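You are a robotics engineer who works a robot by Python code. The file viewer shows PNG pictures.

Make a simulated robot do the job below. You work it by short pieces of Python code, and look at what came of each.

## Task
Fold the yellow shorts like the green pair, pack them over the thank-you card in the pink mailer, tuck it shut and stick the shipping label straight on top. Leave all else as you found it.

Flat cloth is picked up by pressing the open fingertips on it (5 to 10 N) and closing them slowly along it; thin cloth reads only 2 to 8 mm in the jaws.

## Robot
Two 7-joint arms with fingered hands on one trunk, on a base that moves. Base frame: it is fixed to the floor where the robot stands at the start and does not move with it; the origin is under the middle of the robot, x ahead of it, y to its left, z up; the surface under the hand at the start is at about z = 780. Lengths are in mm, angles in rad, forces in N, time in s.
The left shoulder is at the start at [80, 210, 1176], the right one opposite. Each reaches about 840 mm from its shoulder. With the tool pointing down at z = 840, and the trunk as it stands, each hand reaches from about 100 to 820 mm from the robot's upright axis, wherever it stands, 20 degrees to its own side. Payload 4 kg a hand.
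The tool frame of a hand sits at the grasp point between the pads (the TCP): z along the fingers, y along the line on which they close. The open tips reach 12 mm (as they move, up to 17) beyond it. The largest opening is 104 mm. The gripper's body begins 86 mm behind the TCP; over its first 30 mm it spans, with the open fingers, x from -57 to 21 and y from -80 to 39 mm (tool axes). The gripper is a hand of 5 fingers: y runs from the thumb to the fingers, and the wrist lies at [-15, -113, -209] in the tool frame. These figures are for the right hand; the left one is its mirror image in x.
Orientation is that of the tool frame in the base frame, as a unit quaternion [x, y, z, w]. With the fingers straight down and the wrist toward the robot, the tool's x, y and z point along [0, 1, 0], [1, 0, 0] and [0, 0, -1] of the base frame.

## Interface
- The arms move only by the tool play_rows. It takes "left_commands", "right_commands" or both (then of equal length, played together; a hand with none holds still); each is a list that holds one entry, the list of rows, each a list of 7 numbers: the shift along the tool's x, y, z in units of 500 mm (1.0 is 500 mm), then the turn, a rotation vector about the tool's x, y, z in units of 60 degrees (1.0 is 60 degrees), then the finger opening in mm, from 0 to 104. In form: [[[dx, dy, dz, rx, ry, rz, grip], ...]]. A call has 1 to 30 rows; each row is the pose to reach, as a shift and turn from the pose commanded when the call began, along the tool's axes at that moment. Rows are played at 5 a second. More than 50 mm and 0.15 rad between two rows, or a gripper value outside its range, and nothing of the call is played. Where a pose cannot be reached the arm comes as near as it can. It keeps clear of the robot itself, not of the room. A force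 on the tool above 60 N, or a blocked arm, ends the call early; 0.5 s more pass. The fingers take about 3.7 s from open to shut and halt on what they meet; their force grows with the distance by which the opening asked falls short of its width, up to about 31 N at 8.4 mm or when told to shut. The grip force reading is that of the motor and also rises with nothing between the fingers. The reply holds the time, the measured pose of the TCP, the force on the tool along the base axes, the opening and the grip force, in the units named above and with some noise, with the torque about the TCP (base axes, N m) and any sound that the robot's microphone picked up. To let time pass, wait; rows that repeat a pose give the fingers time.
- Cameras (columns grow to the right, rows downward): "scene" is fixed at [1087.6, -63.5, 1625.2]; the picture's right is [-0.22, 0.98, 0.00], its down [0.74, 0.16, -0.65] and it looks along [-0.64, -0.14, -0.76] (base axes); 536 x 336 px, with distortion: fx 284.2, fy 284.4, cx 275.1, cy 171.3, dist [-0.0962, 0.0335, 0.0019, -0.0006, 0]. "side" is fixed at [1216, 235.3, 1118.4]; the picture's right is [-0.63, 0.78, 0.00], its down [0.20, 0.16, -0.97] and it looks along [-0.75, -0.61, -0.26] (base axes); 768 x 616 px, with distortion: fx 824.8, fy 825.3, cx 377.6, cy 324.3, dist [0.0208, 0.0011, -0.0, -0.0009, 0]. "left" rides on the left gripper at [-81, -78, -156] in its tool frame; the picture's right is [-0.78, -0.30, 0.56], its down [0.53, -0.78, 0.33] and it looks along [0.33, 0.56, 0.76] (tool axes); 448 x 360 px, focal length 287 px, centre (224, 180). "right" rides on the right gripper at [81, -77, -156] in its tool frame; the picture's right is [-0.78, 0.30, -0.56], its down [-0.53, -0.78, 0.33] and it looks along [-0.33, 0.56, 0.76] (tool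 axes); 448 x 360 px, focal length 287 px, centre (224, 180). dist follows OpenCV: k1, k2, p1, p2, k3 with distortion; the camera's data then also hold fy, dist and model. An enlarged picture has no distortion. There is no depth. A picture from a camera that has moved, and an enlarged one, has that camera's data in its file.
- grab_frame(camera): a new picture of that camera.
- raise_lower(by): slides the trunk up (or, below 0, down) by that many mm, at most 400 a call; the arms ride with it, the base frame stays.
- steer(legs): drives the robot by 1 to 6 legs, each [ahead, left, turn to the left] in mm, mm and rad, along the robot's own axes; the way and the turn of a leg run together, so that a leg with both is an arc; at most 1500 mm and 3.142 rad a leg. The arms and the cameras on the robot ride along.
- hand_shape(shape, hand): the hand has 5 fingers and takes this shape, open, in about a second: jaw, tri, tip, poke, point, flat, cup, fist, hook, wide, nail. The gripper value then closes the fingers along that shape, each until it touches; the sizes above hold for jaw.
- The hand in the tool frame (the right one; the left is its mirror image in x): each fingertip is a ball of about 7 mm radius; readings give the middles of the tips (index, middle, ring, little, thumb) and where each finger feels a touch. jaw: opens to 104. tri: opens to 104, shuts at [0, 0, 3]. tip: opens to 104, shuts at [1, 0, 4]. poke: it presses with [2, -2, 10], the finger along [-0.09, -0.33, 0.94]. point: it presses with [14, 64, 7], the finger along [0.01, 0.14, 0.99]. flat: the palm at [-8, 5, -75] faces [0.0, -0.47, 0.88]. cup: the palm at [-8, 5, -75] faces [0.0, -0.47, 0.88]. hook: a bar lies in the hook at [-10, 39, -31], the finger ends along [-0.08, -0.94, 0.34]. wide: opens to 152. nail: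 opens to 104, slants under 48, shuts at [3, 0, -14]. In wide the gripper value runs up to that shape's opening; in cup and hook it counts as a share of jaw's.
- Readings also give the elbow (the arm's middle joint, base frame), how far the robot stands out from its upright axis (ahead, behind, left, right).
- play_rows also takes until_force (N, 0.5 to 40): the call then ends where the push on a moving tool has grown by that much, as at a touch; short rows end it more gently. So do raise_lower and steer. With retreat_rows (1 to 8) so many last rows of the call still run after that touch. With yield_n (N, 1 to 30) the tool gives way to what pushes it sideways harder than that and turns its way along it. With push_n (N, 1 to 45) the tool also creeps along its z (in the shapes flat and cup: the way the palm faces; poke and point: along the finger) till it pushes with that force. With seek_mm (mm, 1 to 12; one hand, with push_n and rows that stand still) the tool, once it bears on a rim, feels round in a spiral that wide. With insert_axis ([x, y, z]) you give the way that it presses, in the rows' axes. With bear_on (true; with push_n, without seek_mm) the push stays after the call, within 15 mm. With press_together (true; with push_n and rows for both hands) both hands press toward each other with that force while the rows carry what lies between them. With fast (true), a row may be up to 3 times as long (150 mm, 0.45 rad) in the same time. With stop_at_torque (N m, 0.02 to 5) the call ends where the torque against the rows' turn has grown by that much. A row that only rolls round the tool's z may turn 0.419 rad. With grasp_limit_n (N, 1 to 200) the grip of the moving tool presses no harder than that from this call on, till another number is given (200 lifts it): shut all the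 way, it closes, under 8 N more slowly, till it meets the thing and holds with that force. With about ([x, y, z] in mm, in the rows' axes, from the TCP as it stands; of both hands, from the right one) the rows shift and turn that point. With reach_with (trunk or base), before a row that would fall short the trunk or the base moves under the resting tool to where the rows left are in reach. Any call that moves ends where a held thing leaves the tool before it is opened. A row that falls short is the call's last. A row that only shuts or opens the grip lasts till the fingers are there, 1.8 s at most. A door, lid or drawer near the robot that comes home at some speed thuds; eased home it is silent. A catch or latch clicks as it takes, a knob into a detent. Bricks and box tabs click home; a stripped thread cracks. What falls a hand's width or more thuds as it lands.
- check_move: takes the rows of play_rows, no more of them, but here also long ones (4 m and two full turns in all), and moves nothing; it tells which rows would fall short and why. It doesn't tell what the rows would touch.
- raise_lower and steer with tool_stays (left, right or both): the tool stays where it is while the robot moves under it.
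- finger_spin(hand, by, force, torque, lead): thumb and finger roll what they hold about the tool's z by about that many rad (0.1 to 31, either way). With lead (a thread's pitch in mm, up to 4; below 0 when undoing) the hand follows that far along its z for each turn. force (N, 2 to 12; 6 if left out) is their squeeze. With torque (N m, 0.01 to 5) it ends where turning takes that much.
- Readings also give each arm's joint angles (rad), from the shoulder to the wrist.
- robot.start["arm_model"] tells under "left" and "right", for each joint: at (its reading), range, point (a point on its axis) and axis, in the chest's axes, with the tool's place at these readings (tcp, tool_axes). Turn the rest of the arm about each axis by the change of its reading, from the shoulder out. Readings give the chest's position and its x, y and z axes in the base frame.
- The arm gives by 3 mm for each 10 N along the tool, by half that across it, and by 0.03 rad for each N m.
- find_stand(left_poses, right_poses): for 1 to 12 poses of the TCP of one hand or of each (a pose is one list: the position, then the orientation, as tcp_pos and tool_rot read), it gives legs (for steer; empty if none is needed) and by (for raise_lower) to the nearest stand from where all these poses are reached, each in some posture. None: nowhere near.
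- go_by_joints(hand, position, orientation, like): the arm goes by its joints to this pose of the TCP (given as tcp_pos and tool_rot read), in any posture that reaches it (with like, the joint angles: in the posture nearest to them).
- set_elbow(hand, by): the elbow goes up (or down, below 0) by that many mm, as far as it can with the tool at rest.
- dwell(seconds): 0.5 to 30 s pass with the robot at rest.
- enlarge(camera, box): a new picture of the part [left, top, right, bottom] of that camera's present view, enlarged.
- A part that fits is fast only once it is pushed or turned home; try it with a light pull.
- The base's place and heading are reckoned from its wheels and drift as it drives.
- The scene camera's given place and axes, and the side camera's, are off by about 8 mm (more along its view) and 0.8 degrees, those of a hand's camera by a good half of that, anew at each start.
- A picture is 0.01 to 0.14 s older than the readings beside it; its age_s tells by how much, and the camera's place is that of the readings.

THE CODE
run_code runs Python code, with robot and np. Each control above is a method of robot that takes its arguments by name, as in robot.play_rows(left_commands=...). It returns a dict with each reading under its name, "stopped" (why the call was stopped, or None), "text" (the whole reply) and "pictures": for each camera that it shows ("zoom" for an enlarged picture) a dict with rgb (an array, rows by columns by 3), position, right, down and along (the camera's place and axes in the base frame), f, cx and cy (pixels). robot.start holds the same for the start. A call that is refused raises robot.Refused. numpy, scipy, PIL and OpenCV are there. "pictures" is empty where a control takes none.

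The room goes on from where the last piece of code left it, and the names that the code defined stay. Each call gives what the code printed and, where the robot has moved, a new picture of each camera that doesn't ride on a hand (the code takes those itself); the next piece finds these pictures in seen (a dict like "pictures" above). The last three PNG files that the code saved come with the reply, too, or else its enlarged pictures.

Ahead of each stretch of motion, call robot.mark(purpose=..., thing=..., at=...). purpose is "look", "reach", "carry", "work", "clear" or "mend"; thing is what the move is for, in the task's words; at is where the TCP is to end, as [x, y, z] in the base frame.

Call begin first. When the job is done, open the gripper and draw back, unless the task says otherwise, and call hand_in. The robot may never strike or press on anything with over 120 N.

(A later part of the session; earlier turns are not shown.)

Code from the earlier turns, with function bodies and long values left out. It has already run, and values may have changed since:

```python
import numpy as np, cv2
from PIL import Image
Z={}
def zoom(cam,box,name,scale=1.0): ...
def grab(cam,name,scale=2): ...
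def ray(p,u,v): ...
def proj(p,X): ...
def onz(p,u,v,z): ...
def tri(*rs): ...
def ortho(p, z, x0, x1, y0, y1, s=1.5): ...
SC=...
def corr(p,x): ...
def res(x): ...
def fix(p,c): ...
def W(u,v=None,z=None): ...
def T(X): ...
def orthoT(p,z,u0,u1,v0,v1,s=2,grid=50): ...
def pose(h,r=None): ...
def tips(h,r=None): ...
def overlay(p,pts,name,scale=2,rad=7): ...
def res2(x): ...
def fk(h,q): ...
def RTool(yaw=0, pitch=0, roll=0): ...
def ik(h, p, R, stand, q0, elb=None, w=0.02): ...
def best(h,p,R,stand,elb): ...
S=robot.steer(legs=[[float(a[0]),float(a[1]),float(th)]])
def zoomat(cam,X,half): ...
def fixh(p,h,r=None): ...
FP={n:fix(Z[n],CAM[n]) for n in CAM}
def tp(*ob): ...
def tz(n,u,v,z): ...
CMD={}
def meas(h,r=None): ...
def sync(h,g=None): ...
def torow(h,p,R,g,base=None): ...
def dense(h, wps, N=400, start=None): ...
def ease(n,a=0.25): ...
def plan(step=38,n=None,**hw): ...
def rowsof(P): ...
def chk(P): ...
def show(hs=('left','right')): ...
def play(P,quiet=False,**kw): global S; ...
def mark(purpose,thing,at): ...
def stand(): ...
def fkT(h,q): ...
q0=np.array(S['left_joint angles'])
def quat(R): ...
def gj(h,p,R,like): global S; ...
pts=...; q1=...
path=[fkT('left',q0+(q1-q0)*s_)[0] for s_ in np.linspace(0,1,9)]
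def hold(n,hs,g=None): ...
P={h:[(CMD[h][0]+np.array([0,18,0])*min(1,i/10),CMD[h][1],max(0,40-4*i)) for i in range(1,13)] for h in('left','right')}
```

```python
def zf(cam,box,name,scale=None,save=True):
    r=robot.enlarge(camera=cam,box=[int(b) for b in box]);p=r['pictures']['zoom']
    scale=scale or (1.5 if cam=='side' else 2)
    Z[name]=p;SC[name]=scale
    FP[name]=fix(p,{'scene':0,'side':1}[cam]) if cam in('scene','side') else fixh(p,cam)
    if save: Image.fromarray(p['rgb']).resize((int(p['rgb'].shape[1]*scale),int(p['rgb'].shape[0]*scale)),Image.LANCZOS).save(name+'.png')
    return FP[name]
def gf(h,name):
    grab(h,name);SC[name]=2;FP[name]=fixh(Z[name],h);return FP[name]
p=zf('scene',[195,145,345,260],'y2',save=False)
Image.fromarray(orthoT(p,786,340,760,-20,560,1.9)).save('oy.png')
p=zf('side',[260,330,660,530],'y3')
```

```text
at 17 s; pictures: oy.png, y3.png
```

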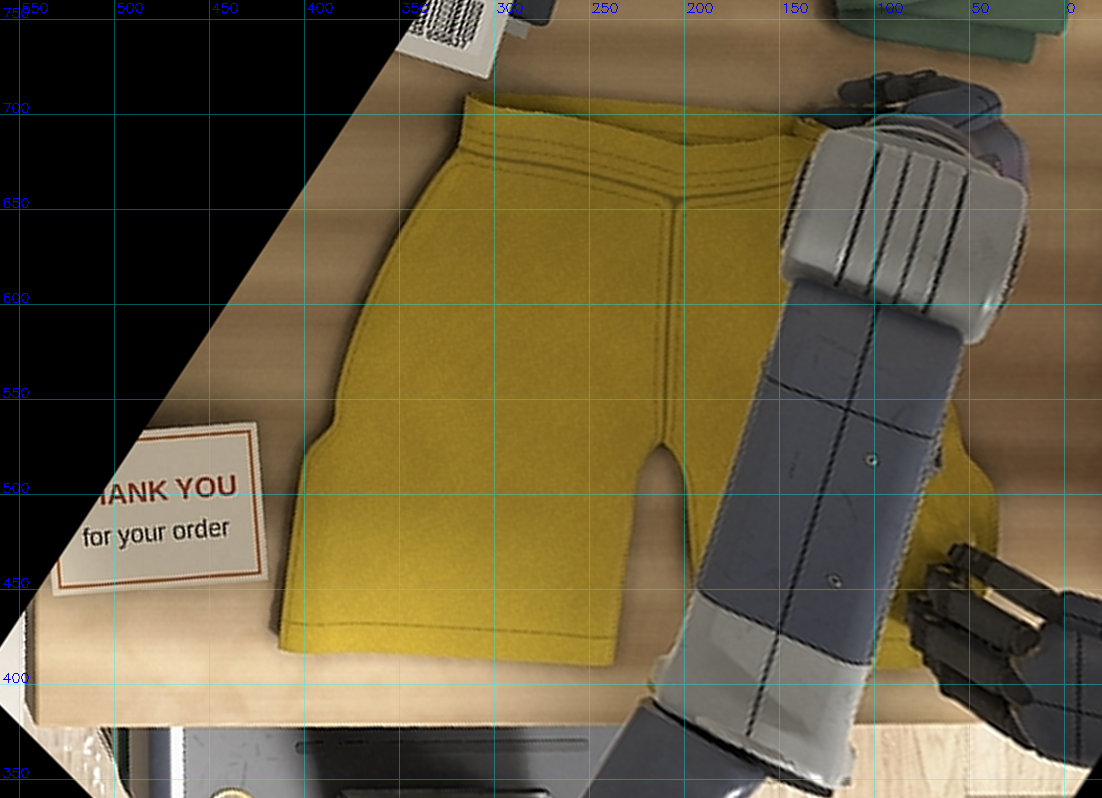

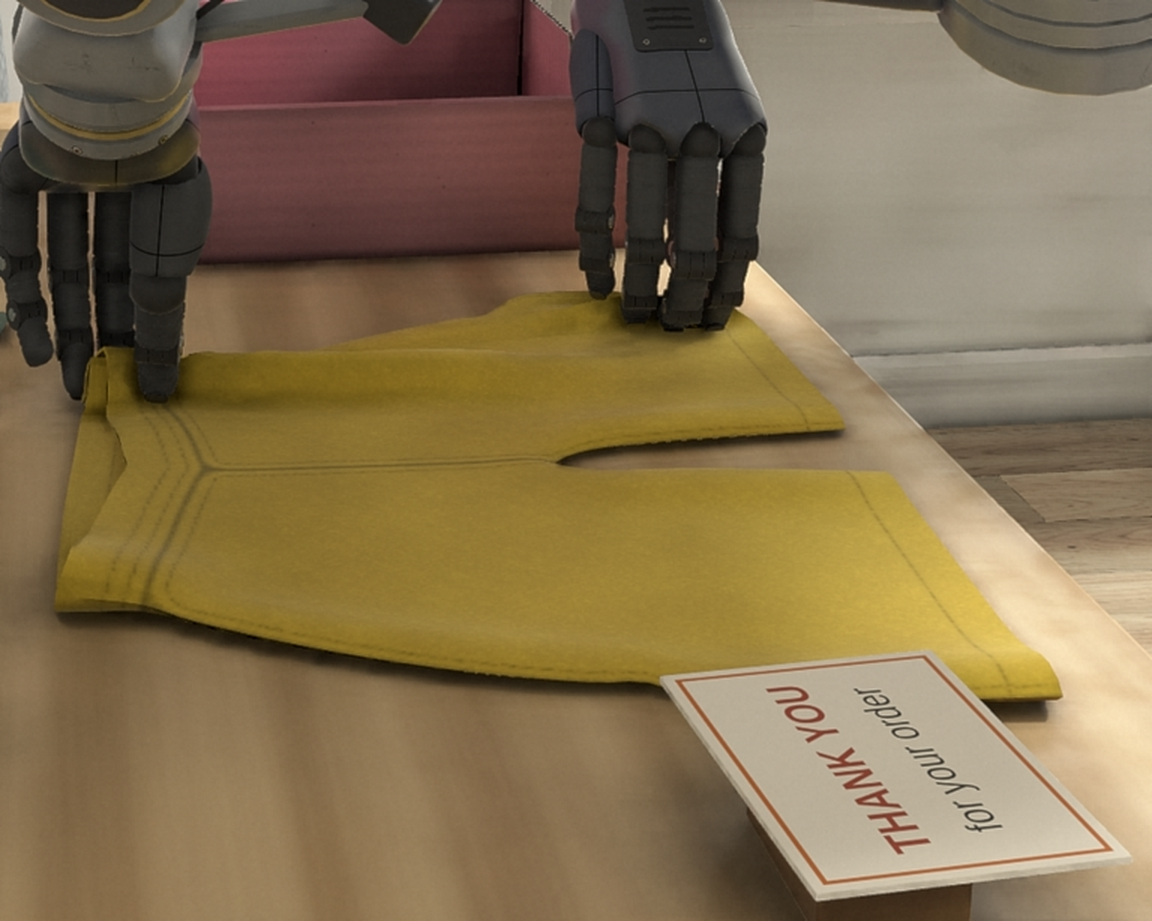

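```python
def arcpt(h,a):
    u0,c,r,du={'left':(668.4,204,69,6),'right':(430.6,215,154,14)}[h]
    k=a/180;ar=np.radians(a)
    return np.array([u0+du*(1-np.cos(ar))/2,c-r*np.cos(ar)*(1-0.03*k),793+(r-10)*0.92*np.sin(ar)+6*k])
angs=135*ease(14)
P={h:[(arcpt(h,a),RTool({'left':-90,'right':90}[h]),0.) for a in angs] for h in('left','right')}
chk(P)
mark('work','yellow shorts',arcpt('right',135))
play(P)
p=zf('scene',[195,145,345,260],'y2')
p=zf('side',[230,250,690,550],'y3')
```

```text
14 rows; every row is in reach
left fingertips at the last pose, as now bent (base frame): [[647.0, -293.0, 828.0], [662.0, -303.0, 830.0], [676.0, -310.0, 832.0], [686.0, -322.0, 845.0], [658.0, -285.0, 834.0]]
right fingertips at the last pose, as now bent (base frame): [[543.0, -67.0, 883.0], [555.0, -79.0, 883.0], [564.0, -93.0, 885.0], [576.0, -103.0, 898.0], [542.0, -78.0, 887.0]]
t 20.9 stopped: None
left [674.8 252.8 832.7] err [ 1.3  1.1 -3.2] 0.007 F [-0.6  0.5 -2.7] grip 4.6 30.5 elb [ 394.  430. 1034.] q [ 0.48  1.11 -1.07  0.78  1.54 -1.46 -1.44]
right [443.3 320.9 886.1] err [ 0.7 -0.5 -5.1] 0.005 F [ 0.8 -0.9 -0.8] grip 1.1 31.2 elb [ 443.  -90. 1047.] q [-0.22  1.14 -1.3   1.33  1.16 -1.07 -0.12]
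  | left joints allow a turn about the tool's z of: [0.524, -1.222]
  | right joints allow a turn about the tool's z of: [1.396, -1.222]
at 21 s; pictures: scene, side, y2.png, y3.png
```

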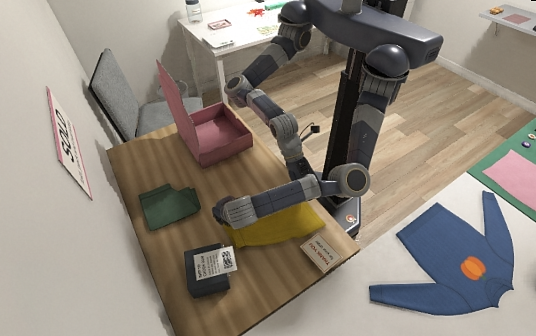

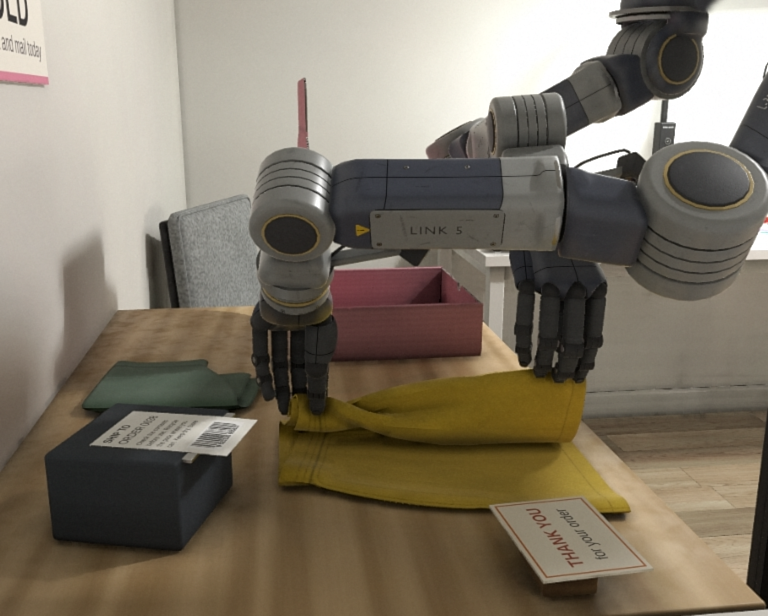

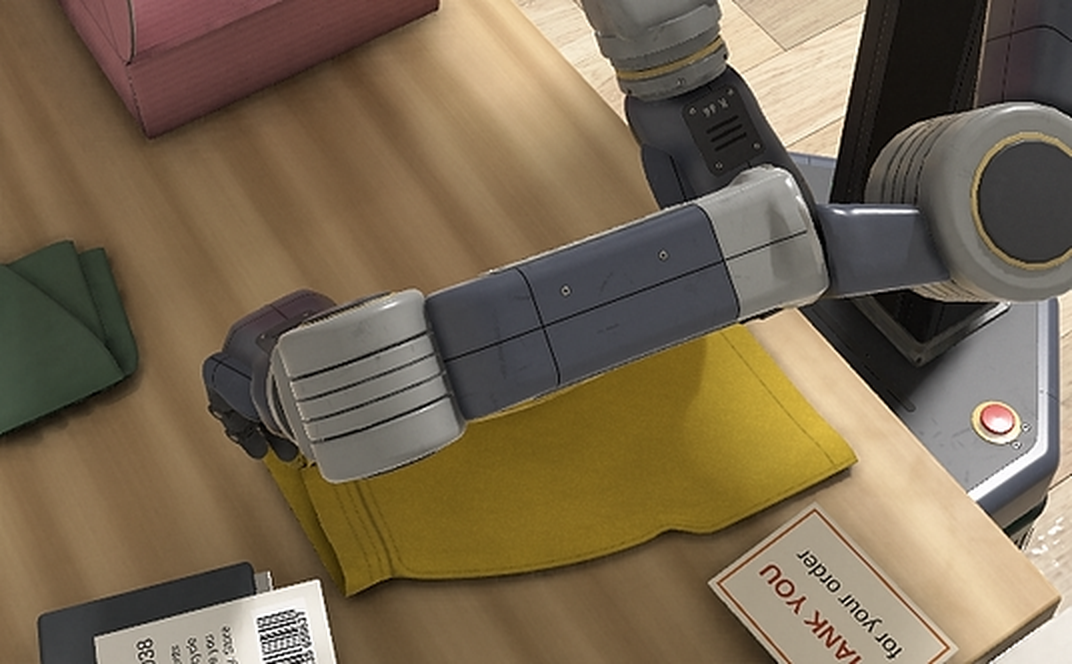

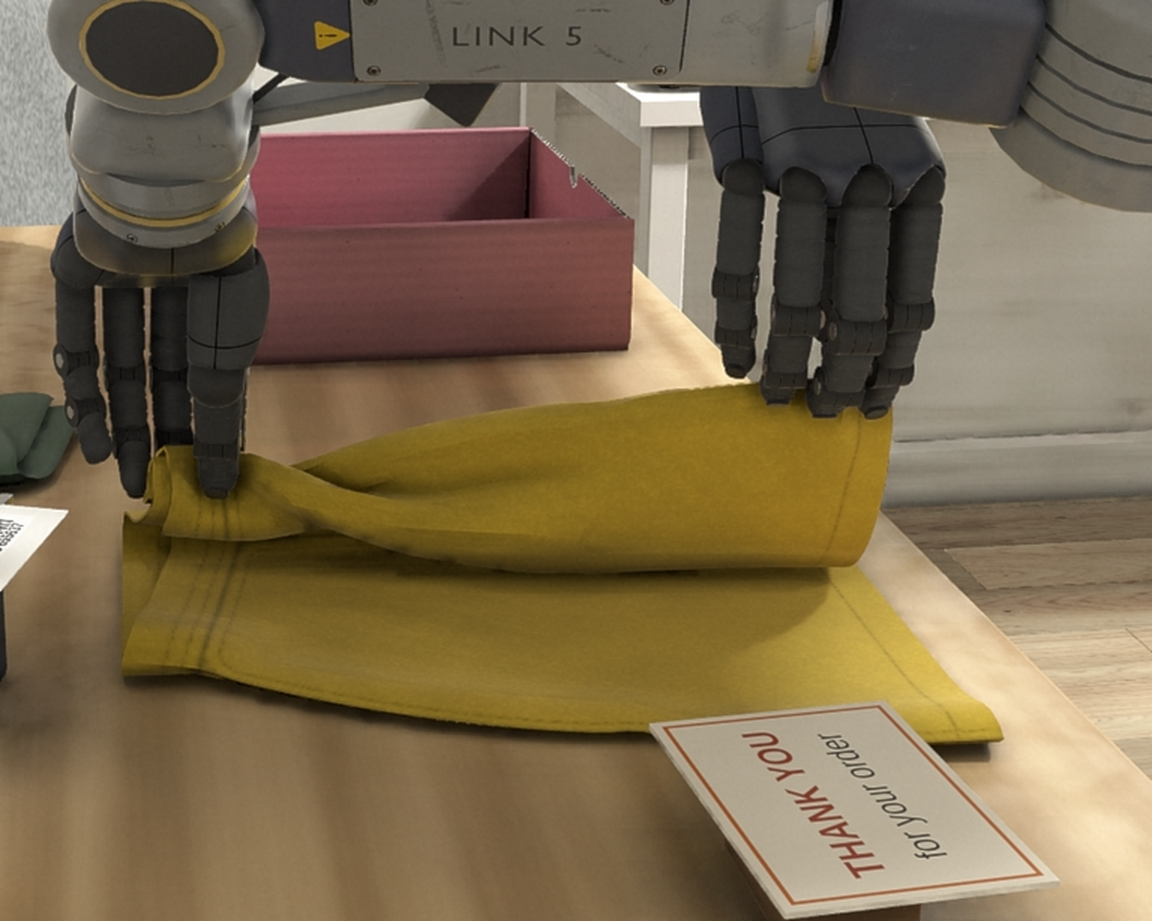

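```python
gf('left','L3');gf('right','R3');print(S['right_fingertips'])
```

```text
[[6.8, 7.0, 4.4], [-10.8, 8.8, 4.5], [-26.8, 1.8, 0.5], [-43.6, 4.4, -11.6], [-1.3, -0.9, -0.5]]
at 21 s; pictures: L3.png, R3.png
```

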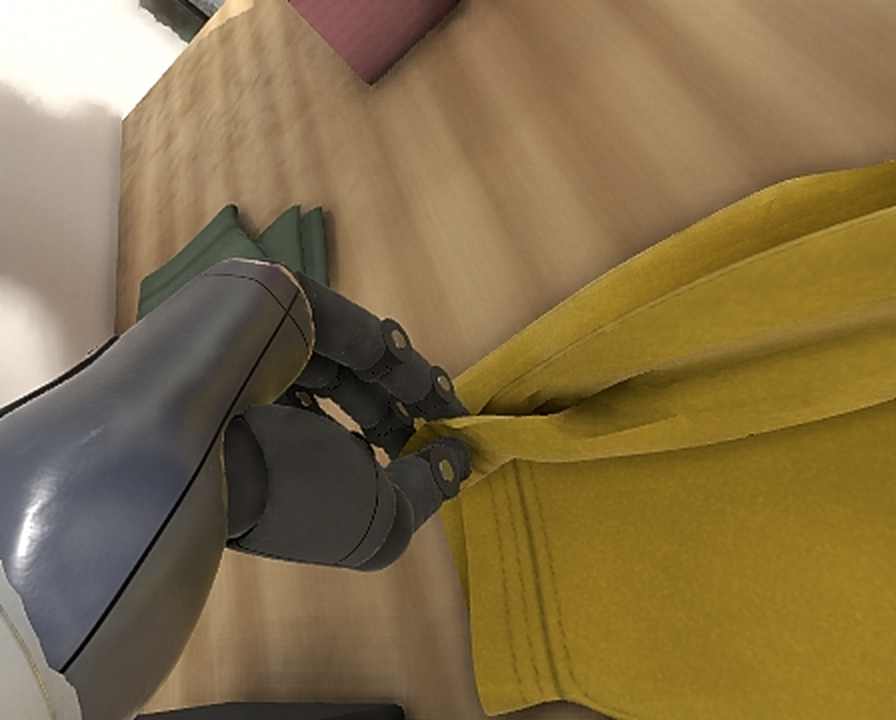

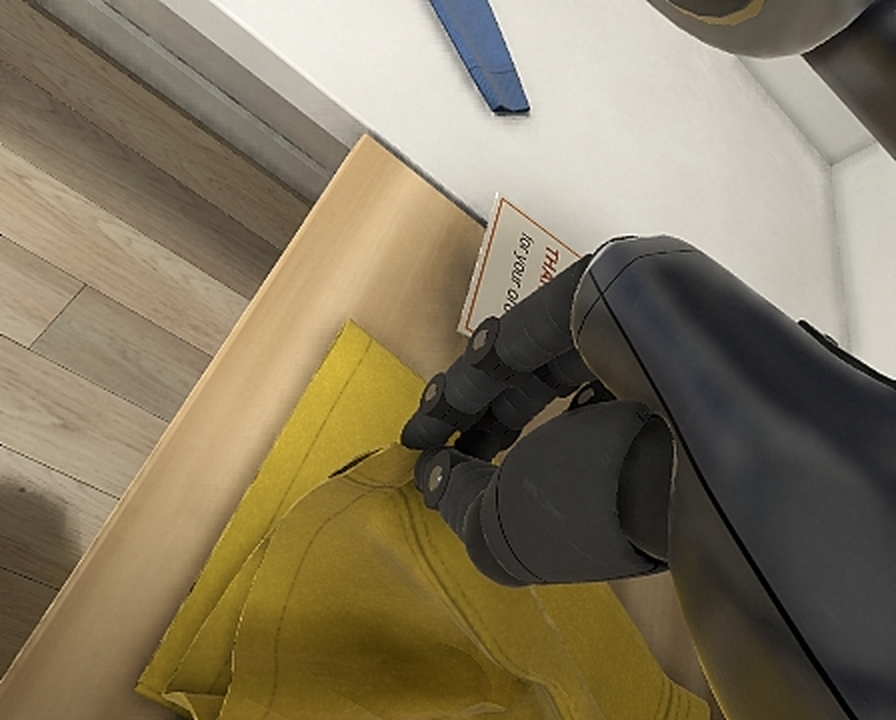

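```python
for uv in [(458,378),(560,300),(680,232),(790,180),(890,162)]: print('fold',tz('L3',*uv,795))
print('lower waist corner',tz('L3',483,714,788),tz('L3',443,515,785),tz('y2',347,596,788),tz('y2',858,462,788))
print('lower hem',tz('R3',350,320,788),tz('R3',135,689,784),'upper inner',tz('R3',165,693,790),tz('R3',165,693,800))
p=zf('right',[40,180,300,360],'R4');p=zf('left',[170,150,330,290],'L4')
```

```text
fold [672.3 200.5 795. ]
fold [617.  196.5 795. ]
fold [565.4 201.5 795. ]
fold [527.5 209.  795. ]
fold [504.2 224.  795. ]
lower waist corner [713.4 321.7 788. ] [706.1 248.1 785. ] [710.4 321.8 788. ] [418.3 413.6 788. ]
lower hem [415.8 412.6 788. ] [410.6 235.6 784. ] upper inner [419.4 237.7 790. ] [417.3 238.1 800. ]
at 21 s; pictures: R4.png, L4.png
```

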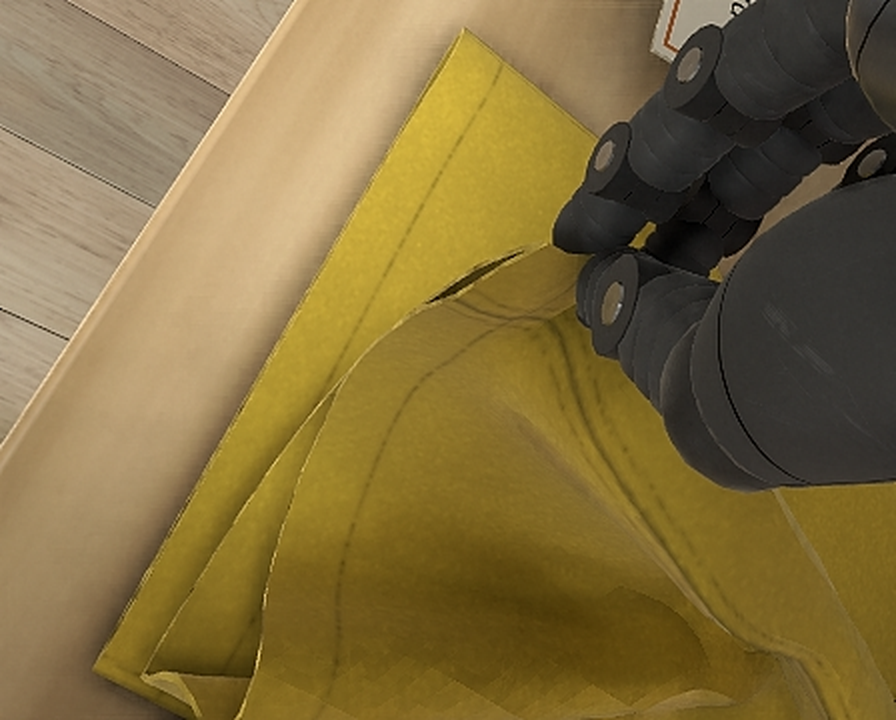

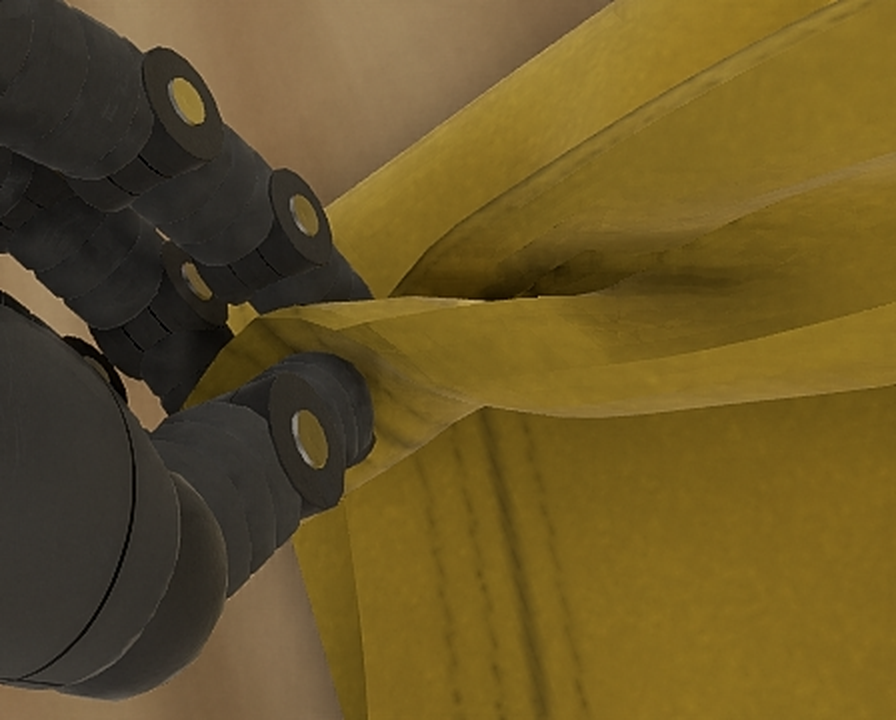

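```python
P=plan(n=8,left=[((676,264,822),None,0),((677,270,808),None,0)],right=[((441,372,848),None,0),((440,397,818),None,0)])
chk(P)
mark('work','yellow shorts',(440,397,818))
play(P)
gf('left','L3');gf('right','R3');p=zf('side',[230,280,690,560],'y3')
```

```text
8 rows; every row is in reach
left fingertips at the last pose, as now bent (base frame): [[661.0, -280.0, 800.0], [677.0, -291.0, 801.0], [693.0, -297.0, 804.0], [701.0, -310.0, 817.0], [673.0, -273.0, 806.0]]
right fingertips at the last pose, as now bent (base frame): [[592.0, -11.0, 808.0], [605.0, -23.0, 808.0], [613.0, -39.0, 812.0], [626.0, -48.0, 824.0], [593.0, -22.0, 812.0]]
t 23.0 stopped: None
left [676.  272.3 804.5] err [-1.   2.3 -3.5] 0.011 F [-5.5  4.4 -0.9] grip 1.4 30.9 elb [ 391.  427. 1029.] q [ 0.48  1.09 -1.06  0.68  1.53 -1.45 -1.54]
right [443.7 394.5 811.2] err [ 3.7 -2.5 -6.8] 0.007 F [ 6.7 -3.9  1.6] grip 1.1 31.2 elb [ 413.  -17. 1033.] q [-0.51  1.09 -1.26  0.91  1.16 -0.87 -0.25]
  | left joints allow a turn about the tool's z of: [0.349, -1.047]
  | right joints allow a turn about the tool's z of: [0.873, -0.698]
at 23 s; pictures: scene, side, L3.png, R3.png, y3.png
```

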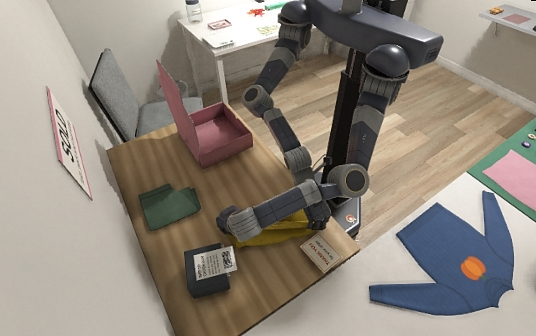

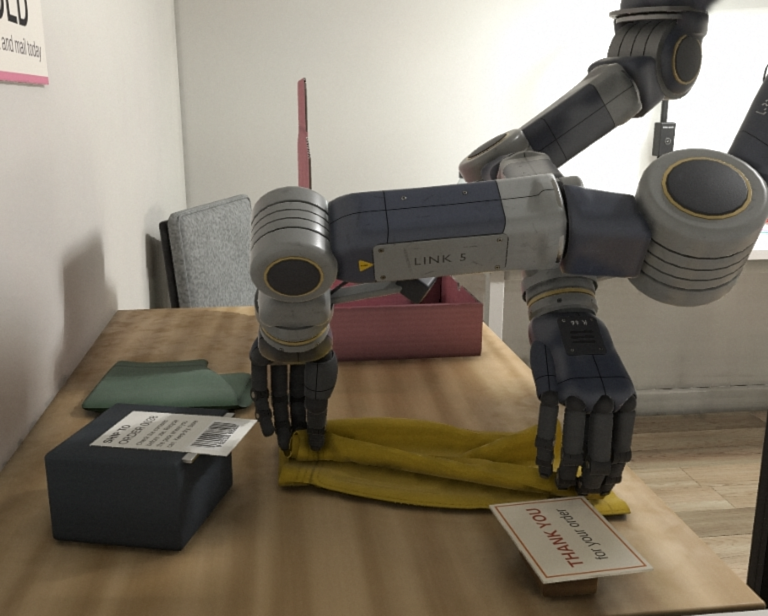

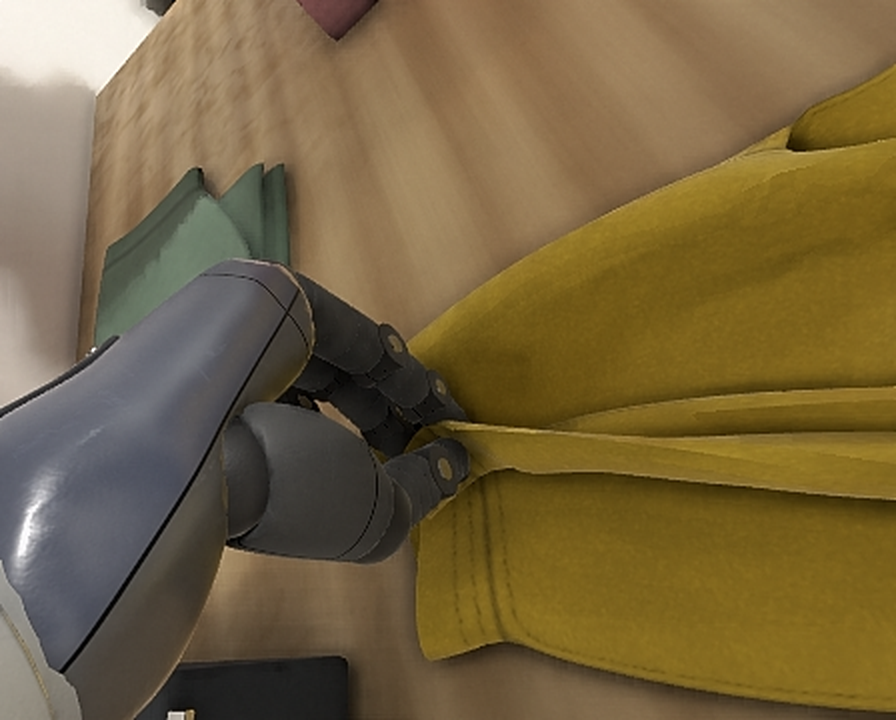

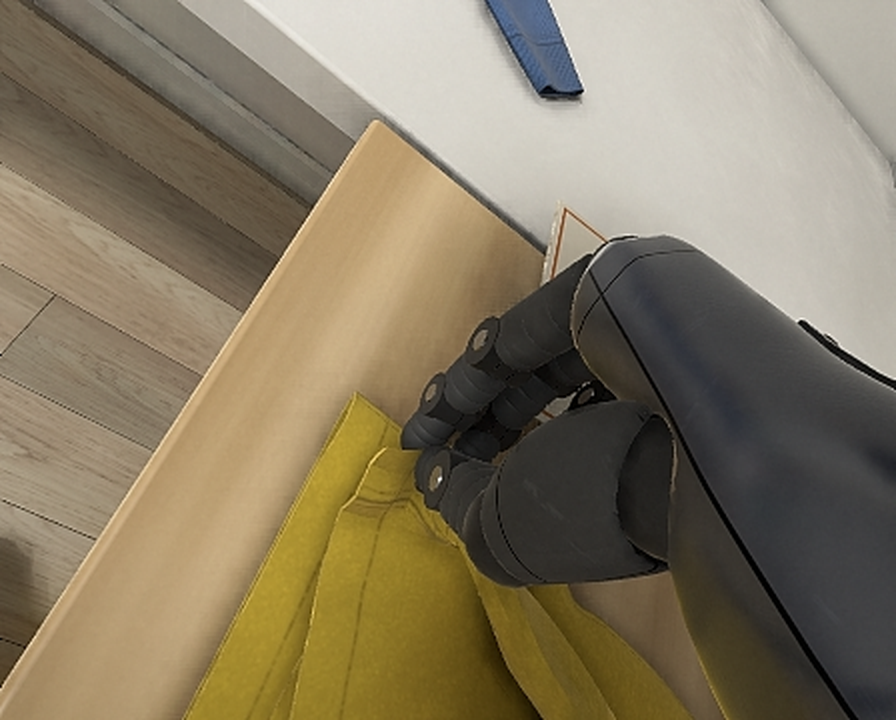

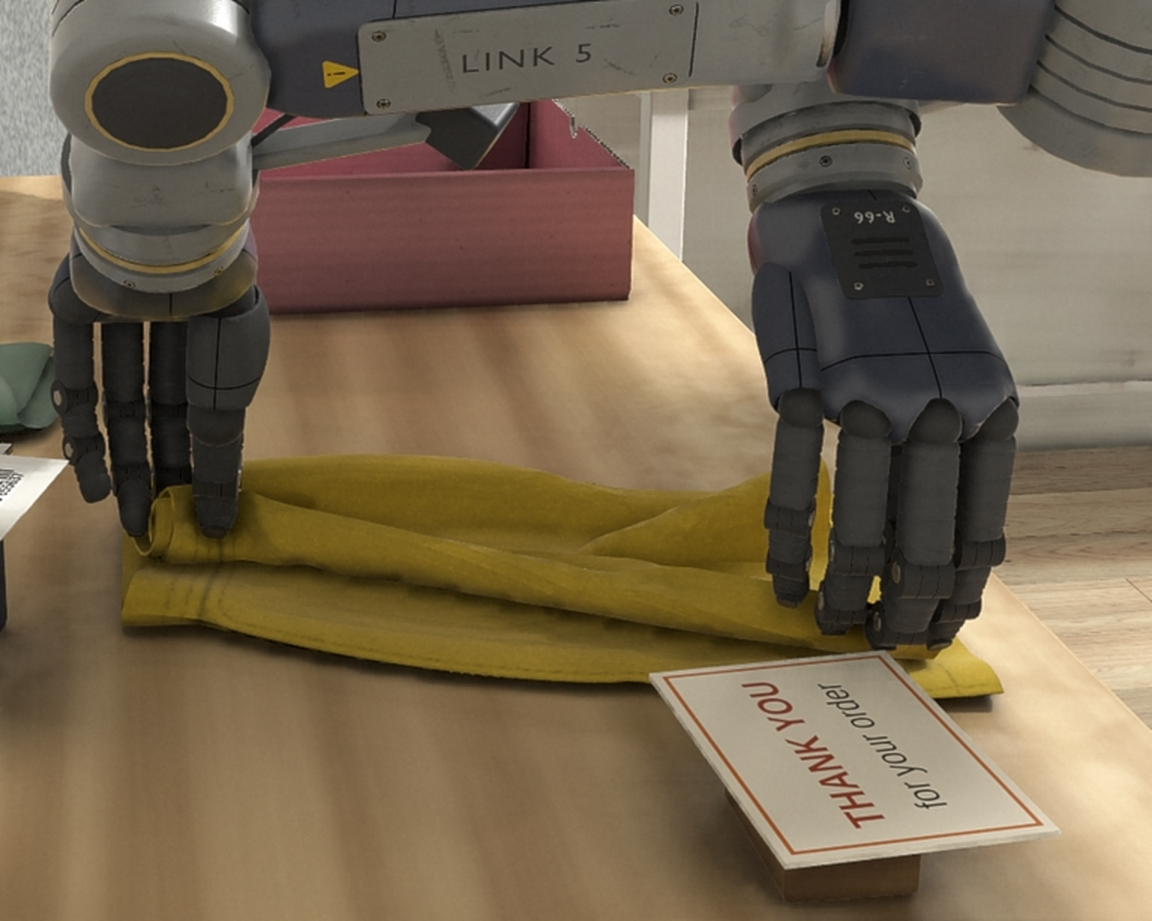

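```python
P=plan(n=12,left=[((675,281,808),None,20),((673,305,818),None,28),((668,325,850),None,34),((660,335,885),None,40)],right=[((441,399,826),None,14),((440,406,842),None,26),((438,408,865),None,36),((438,395,895),None,40)])
chk(P)
mark('clear','yellow shorts',(438,395,895))
play(P)
gf('left','L3');gf('right','R3');p=zf('side',[230,280,690,560],'y3')
```

```text
12 rows; every row is in reach
left fingertips at the last pose, as now bent (base frame): [[693.0, -224.0, 876.0], [711.0, -232.0, 879.0], [726.0, -238.0, 882.0], [735.0, -250.0, 895.0], [705.0, -216.0, 883.0]]
right fingertips at the last pose, as now bent (base frame): [[589.0, -11.0, 885.0], [602.0, -24.0, 886.0], [610.0, -38.0, 889.0], [623.0, -48.0, 901.0], [590.0, -22.0, 889.0]]
t 26.2 stopped: None
left [660.4 335.4 882.9] err [ 0.4  0.4 -2.1] 0.006 F [ 0.5  1.1 -1. ] grip 40.2 0.0 elb [ 375.  470. 1054.] q [ 0.65  1.19 -1.03  0.83  1.57 -1.63 -1.49]
right [438.7 394.3 889.1] err [ 0.7 -0.7 -5.9] 0.006 F [-0.3 -0.3 -0.8] grip 39.7 0.1 elb [ 430.  -17. 1065.] q [-0.48  1.22 -1.23  1.03  1.18 -1.02 -0.16]
  | left joints allow a turn about the tool's z of: [0.698, -1.396]
  | right joints allow a turn about the tool's z of: [1.047, -0.873]
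at 26 s; pictures: scene, side, L3.png, R3.png, y3.png
```

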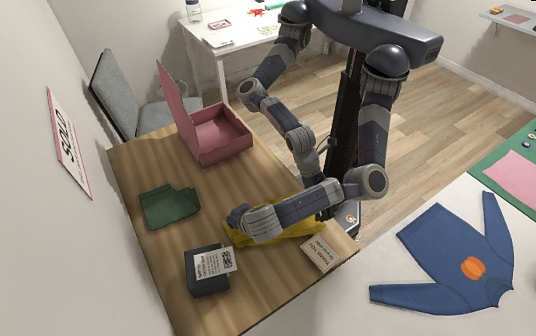

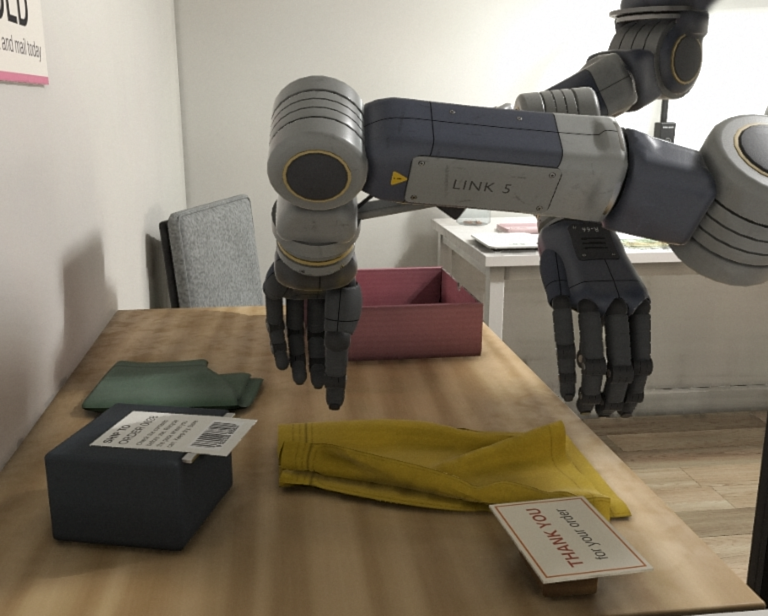

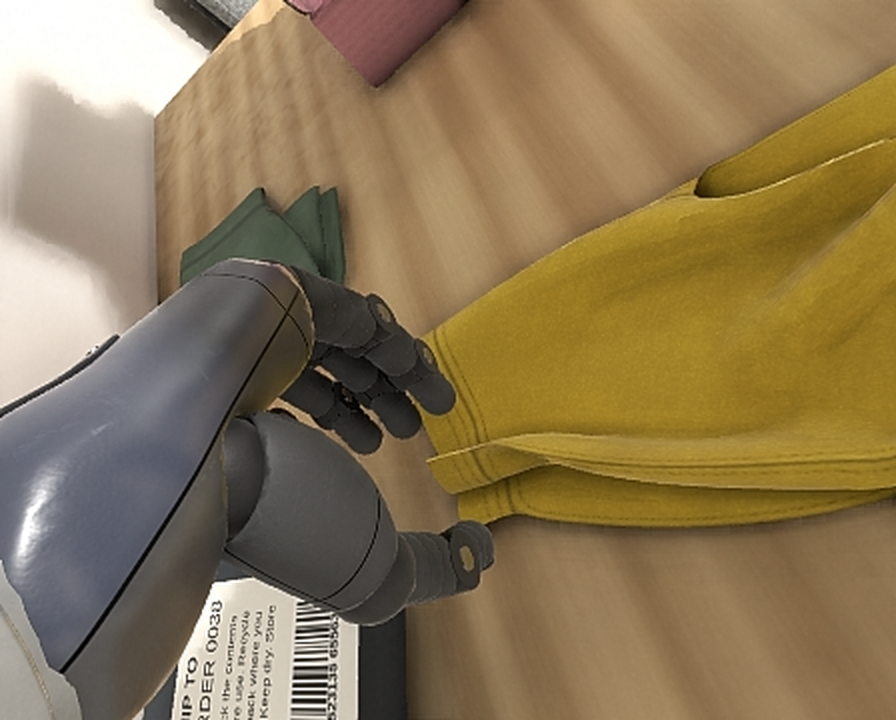

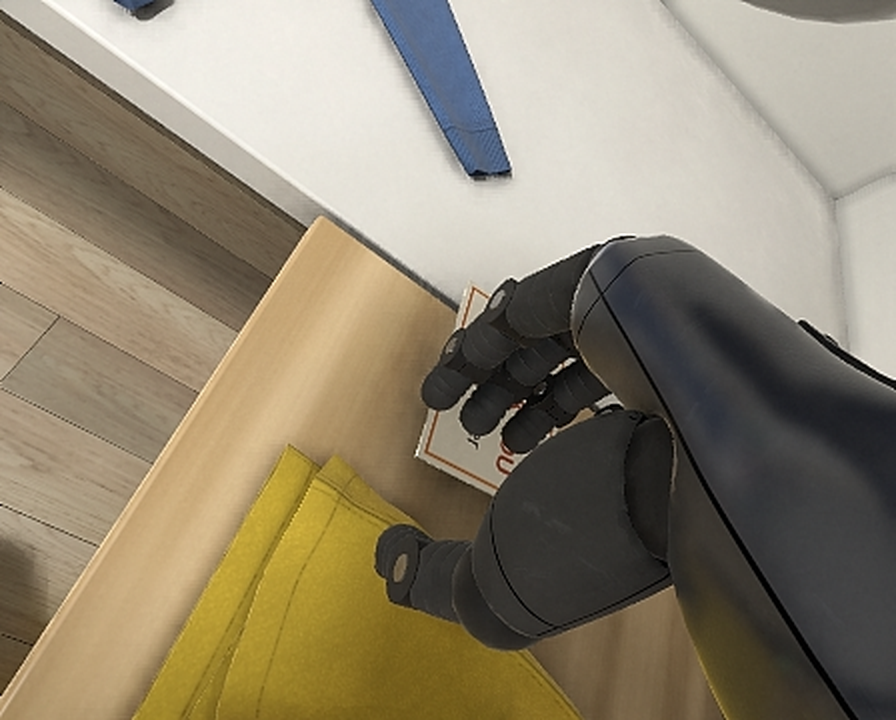

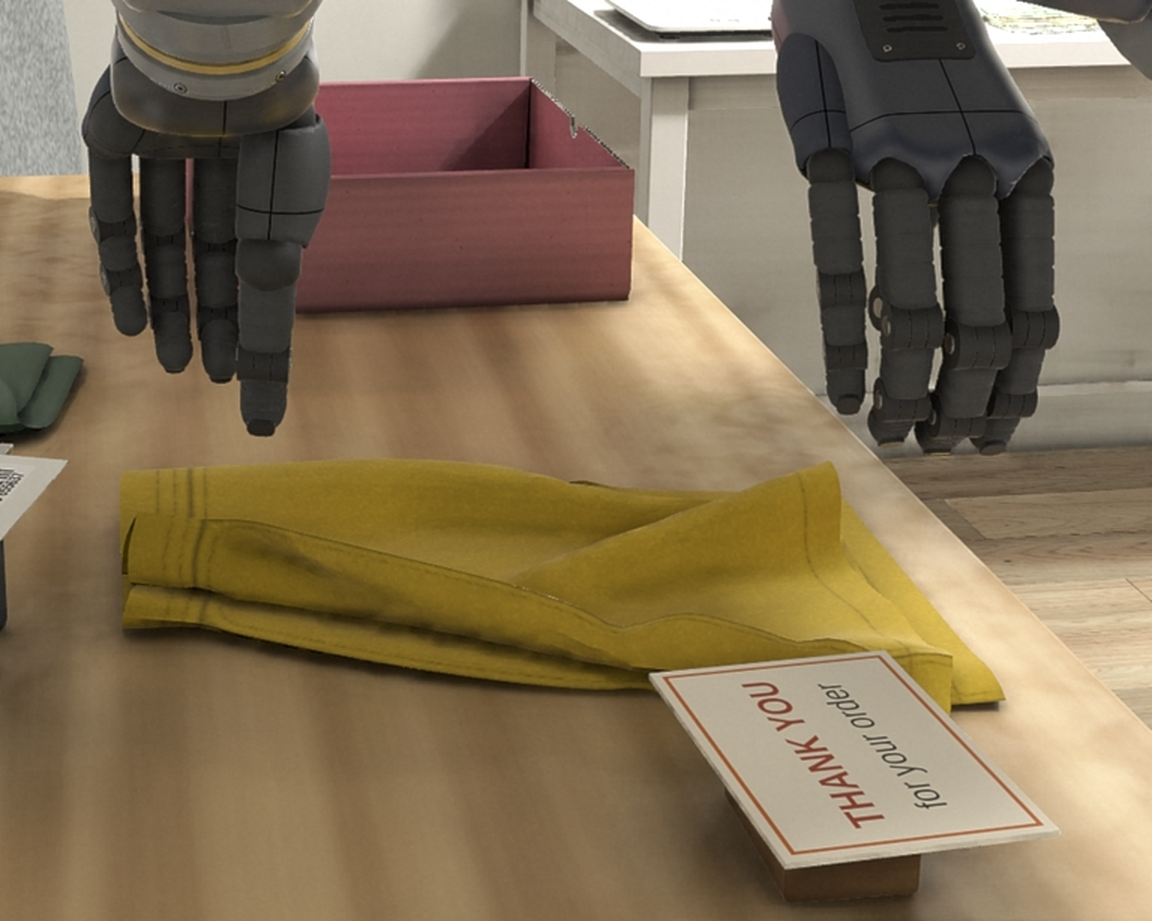

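```python
p=zf('left',[180,20,448,290],'L4');p=zf('side',[265,395,415,515],'y4');p=zf('scene',[215,170,335,255],'y2')
print(tz('L3',429,461,805),tz('L3',462,515,788),tz('L3',432,333,795),tz('L3',695,180,788),tz('L3',890,140,800),tz('L3',890,68,785))
print(tz('R3',290,445,788),tz('R3',335,457,795),tz('R3',217,700,810))
```

```text
[707.3 289.1 805. ] [708.1 316.6 788. ] [684.6 212.8 795. ] [524.7 225.4 788. ] [465.1 273.3 800. ] [436.8 233.7 785. ]
[414.6 412.9 788. ] [434.2 415.9 795. ] [428.9 314.7 810. ]
at 26 s; pictures: L4.png, y4.png, y2.png
```

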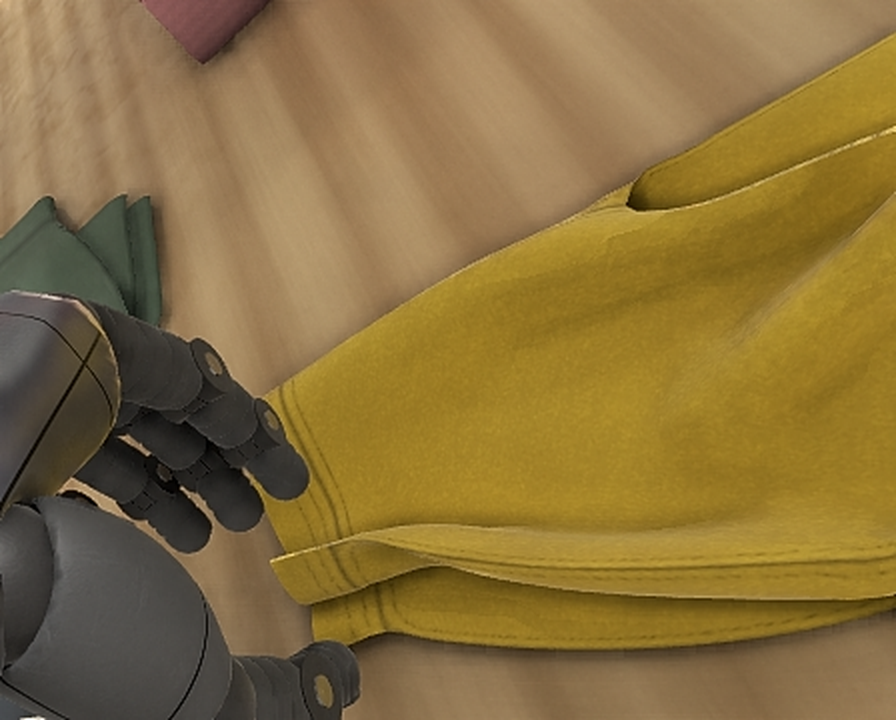

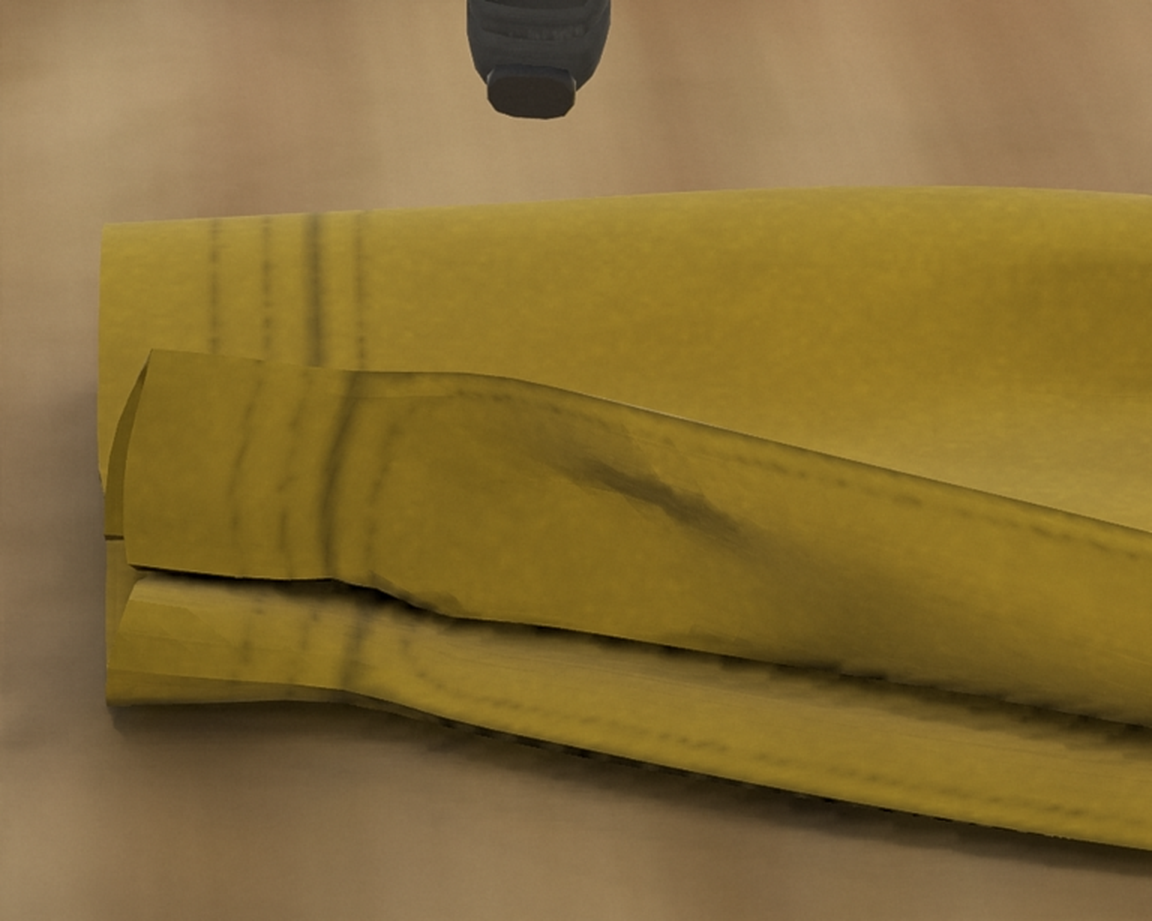

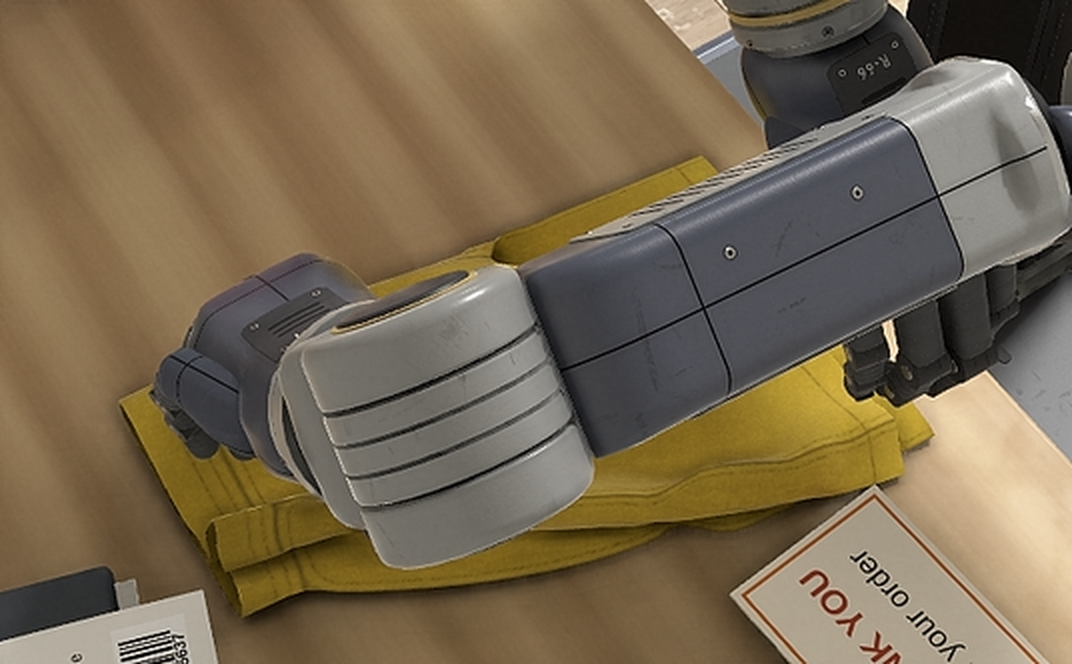

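```python
print('waist tip',tp(('L4',271,558),('y4',151,349),('y2',208,520)))
print('band',tp(('L4',345,537),('y4',350,372),('y2',275,503)))
print('waist fold',tp(('L4',300,602),('y4',130,565),('y2',220,571)))
print('jog',tp(('y3',617,627),('y2',672,478)))
print('hem seam',tp(('y3',952,655),('y2',898,418),('R3',317,478)))
print('lower waist',tp(('y4',108,705),('y2',243,615),('L3',462,515)))
print('center top',tz('y2',119,402,800),tp(('y4',103,226),('y2',119,402)))
p=zf('side',[470,400,650,530],'y5');p=zf('right',[50,200,250,360],'R4')
Image.fromarray(orthoT(FP['L3'],800,400,760,150,480,2.5)).save('oy.png')
```

```text
waist tip (array([704.5, 291.4, 814.9]), array([2. , 1.5, 1.5]))
band (array([677.6, 297.7, 811.8]), array([4.8, 4.2, 1.2]))
waist fold (array([708.5, 303.7, 793.4]), array([0.6, 0.7, 0.9]))
jog (array([536.8, 375.1, 801.6]), array([5.1, 5.1]))
hem seam (array([431.1, 402.8, 796.2]), array([1. , 0.5, 0.5]))
lower waist (array([710.2, 317.5, 782.4]), array([1. , 3. , 2.9]))
center top [709.4 212.7 800. ] (array([709.7, 213.8, 801.9]), array([0.1, 0.1]))
at 26 s; pictures: y5.png, R4.png, oy.png
```

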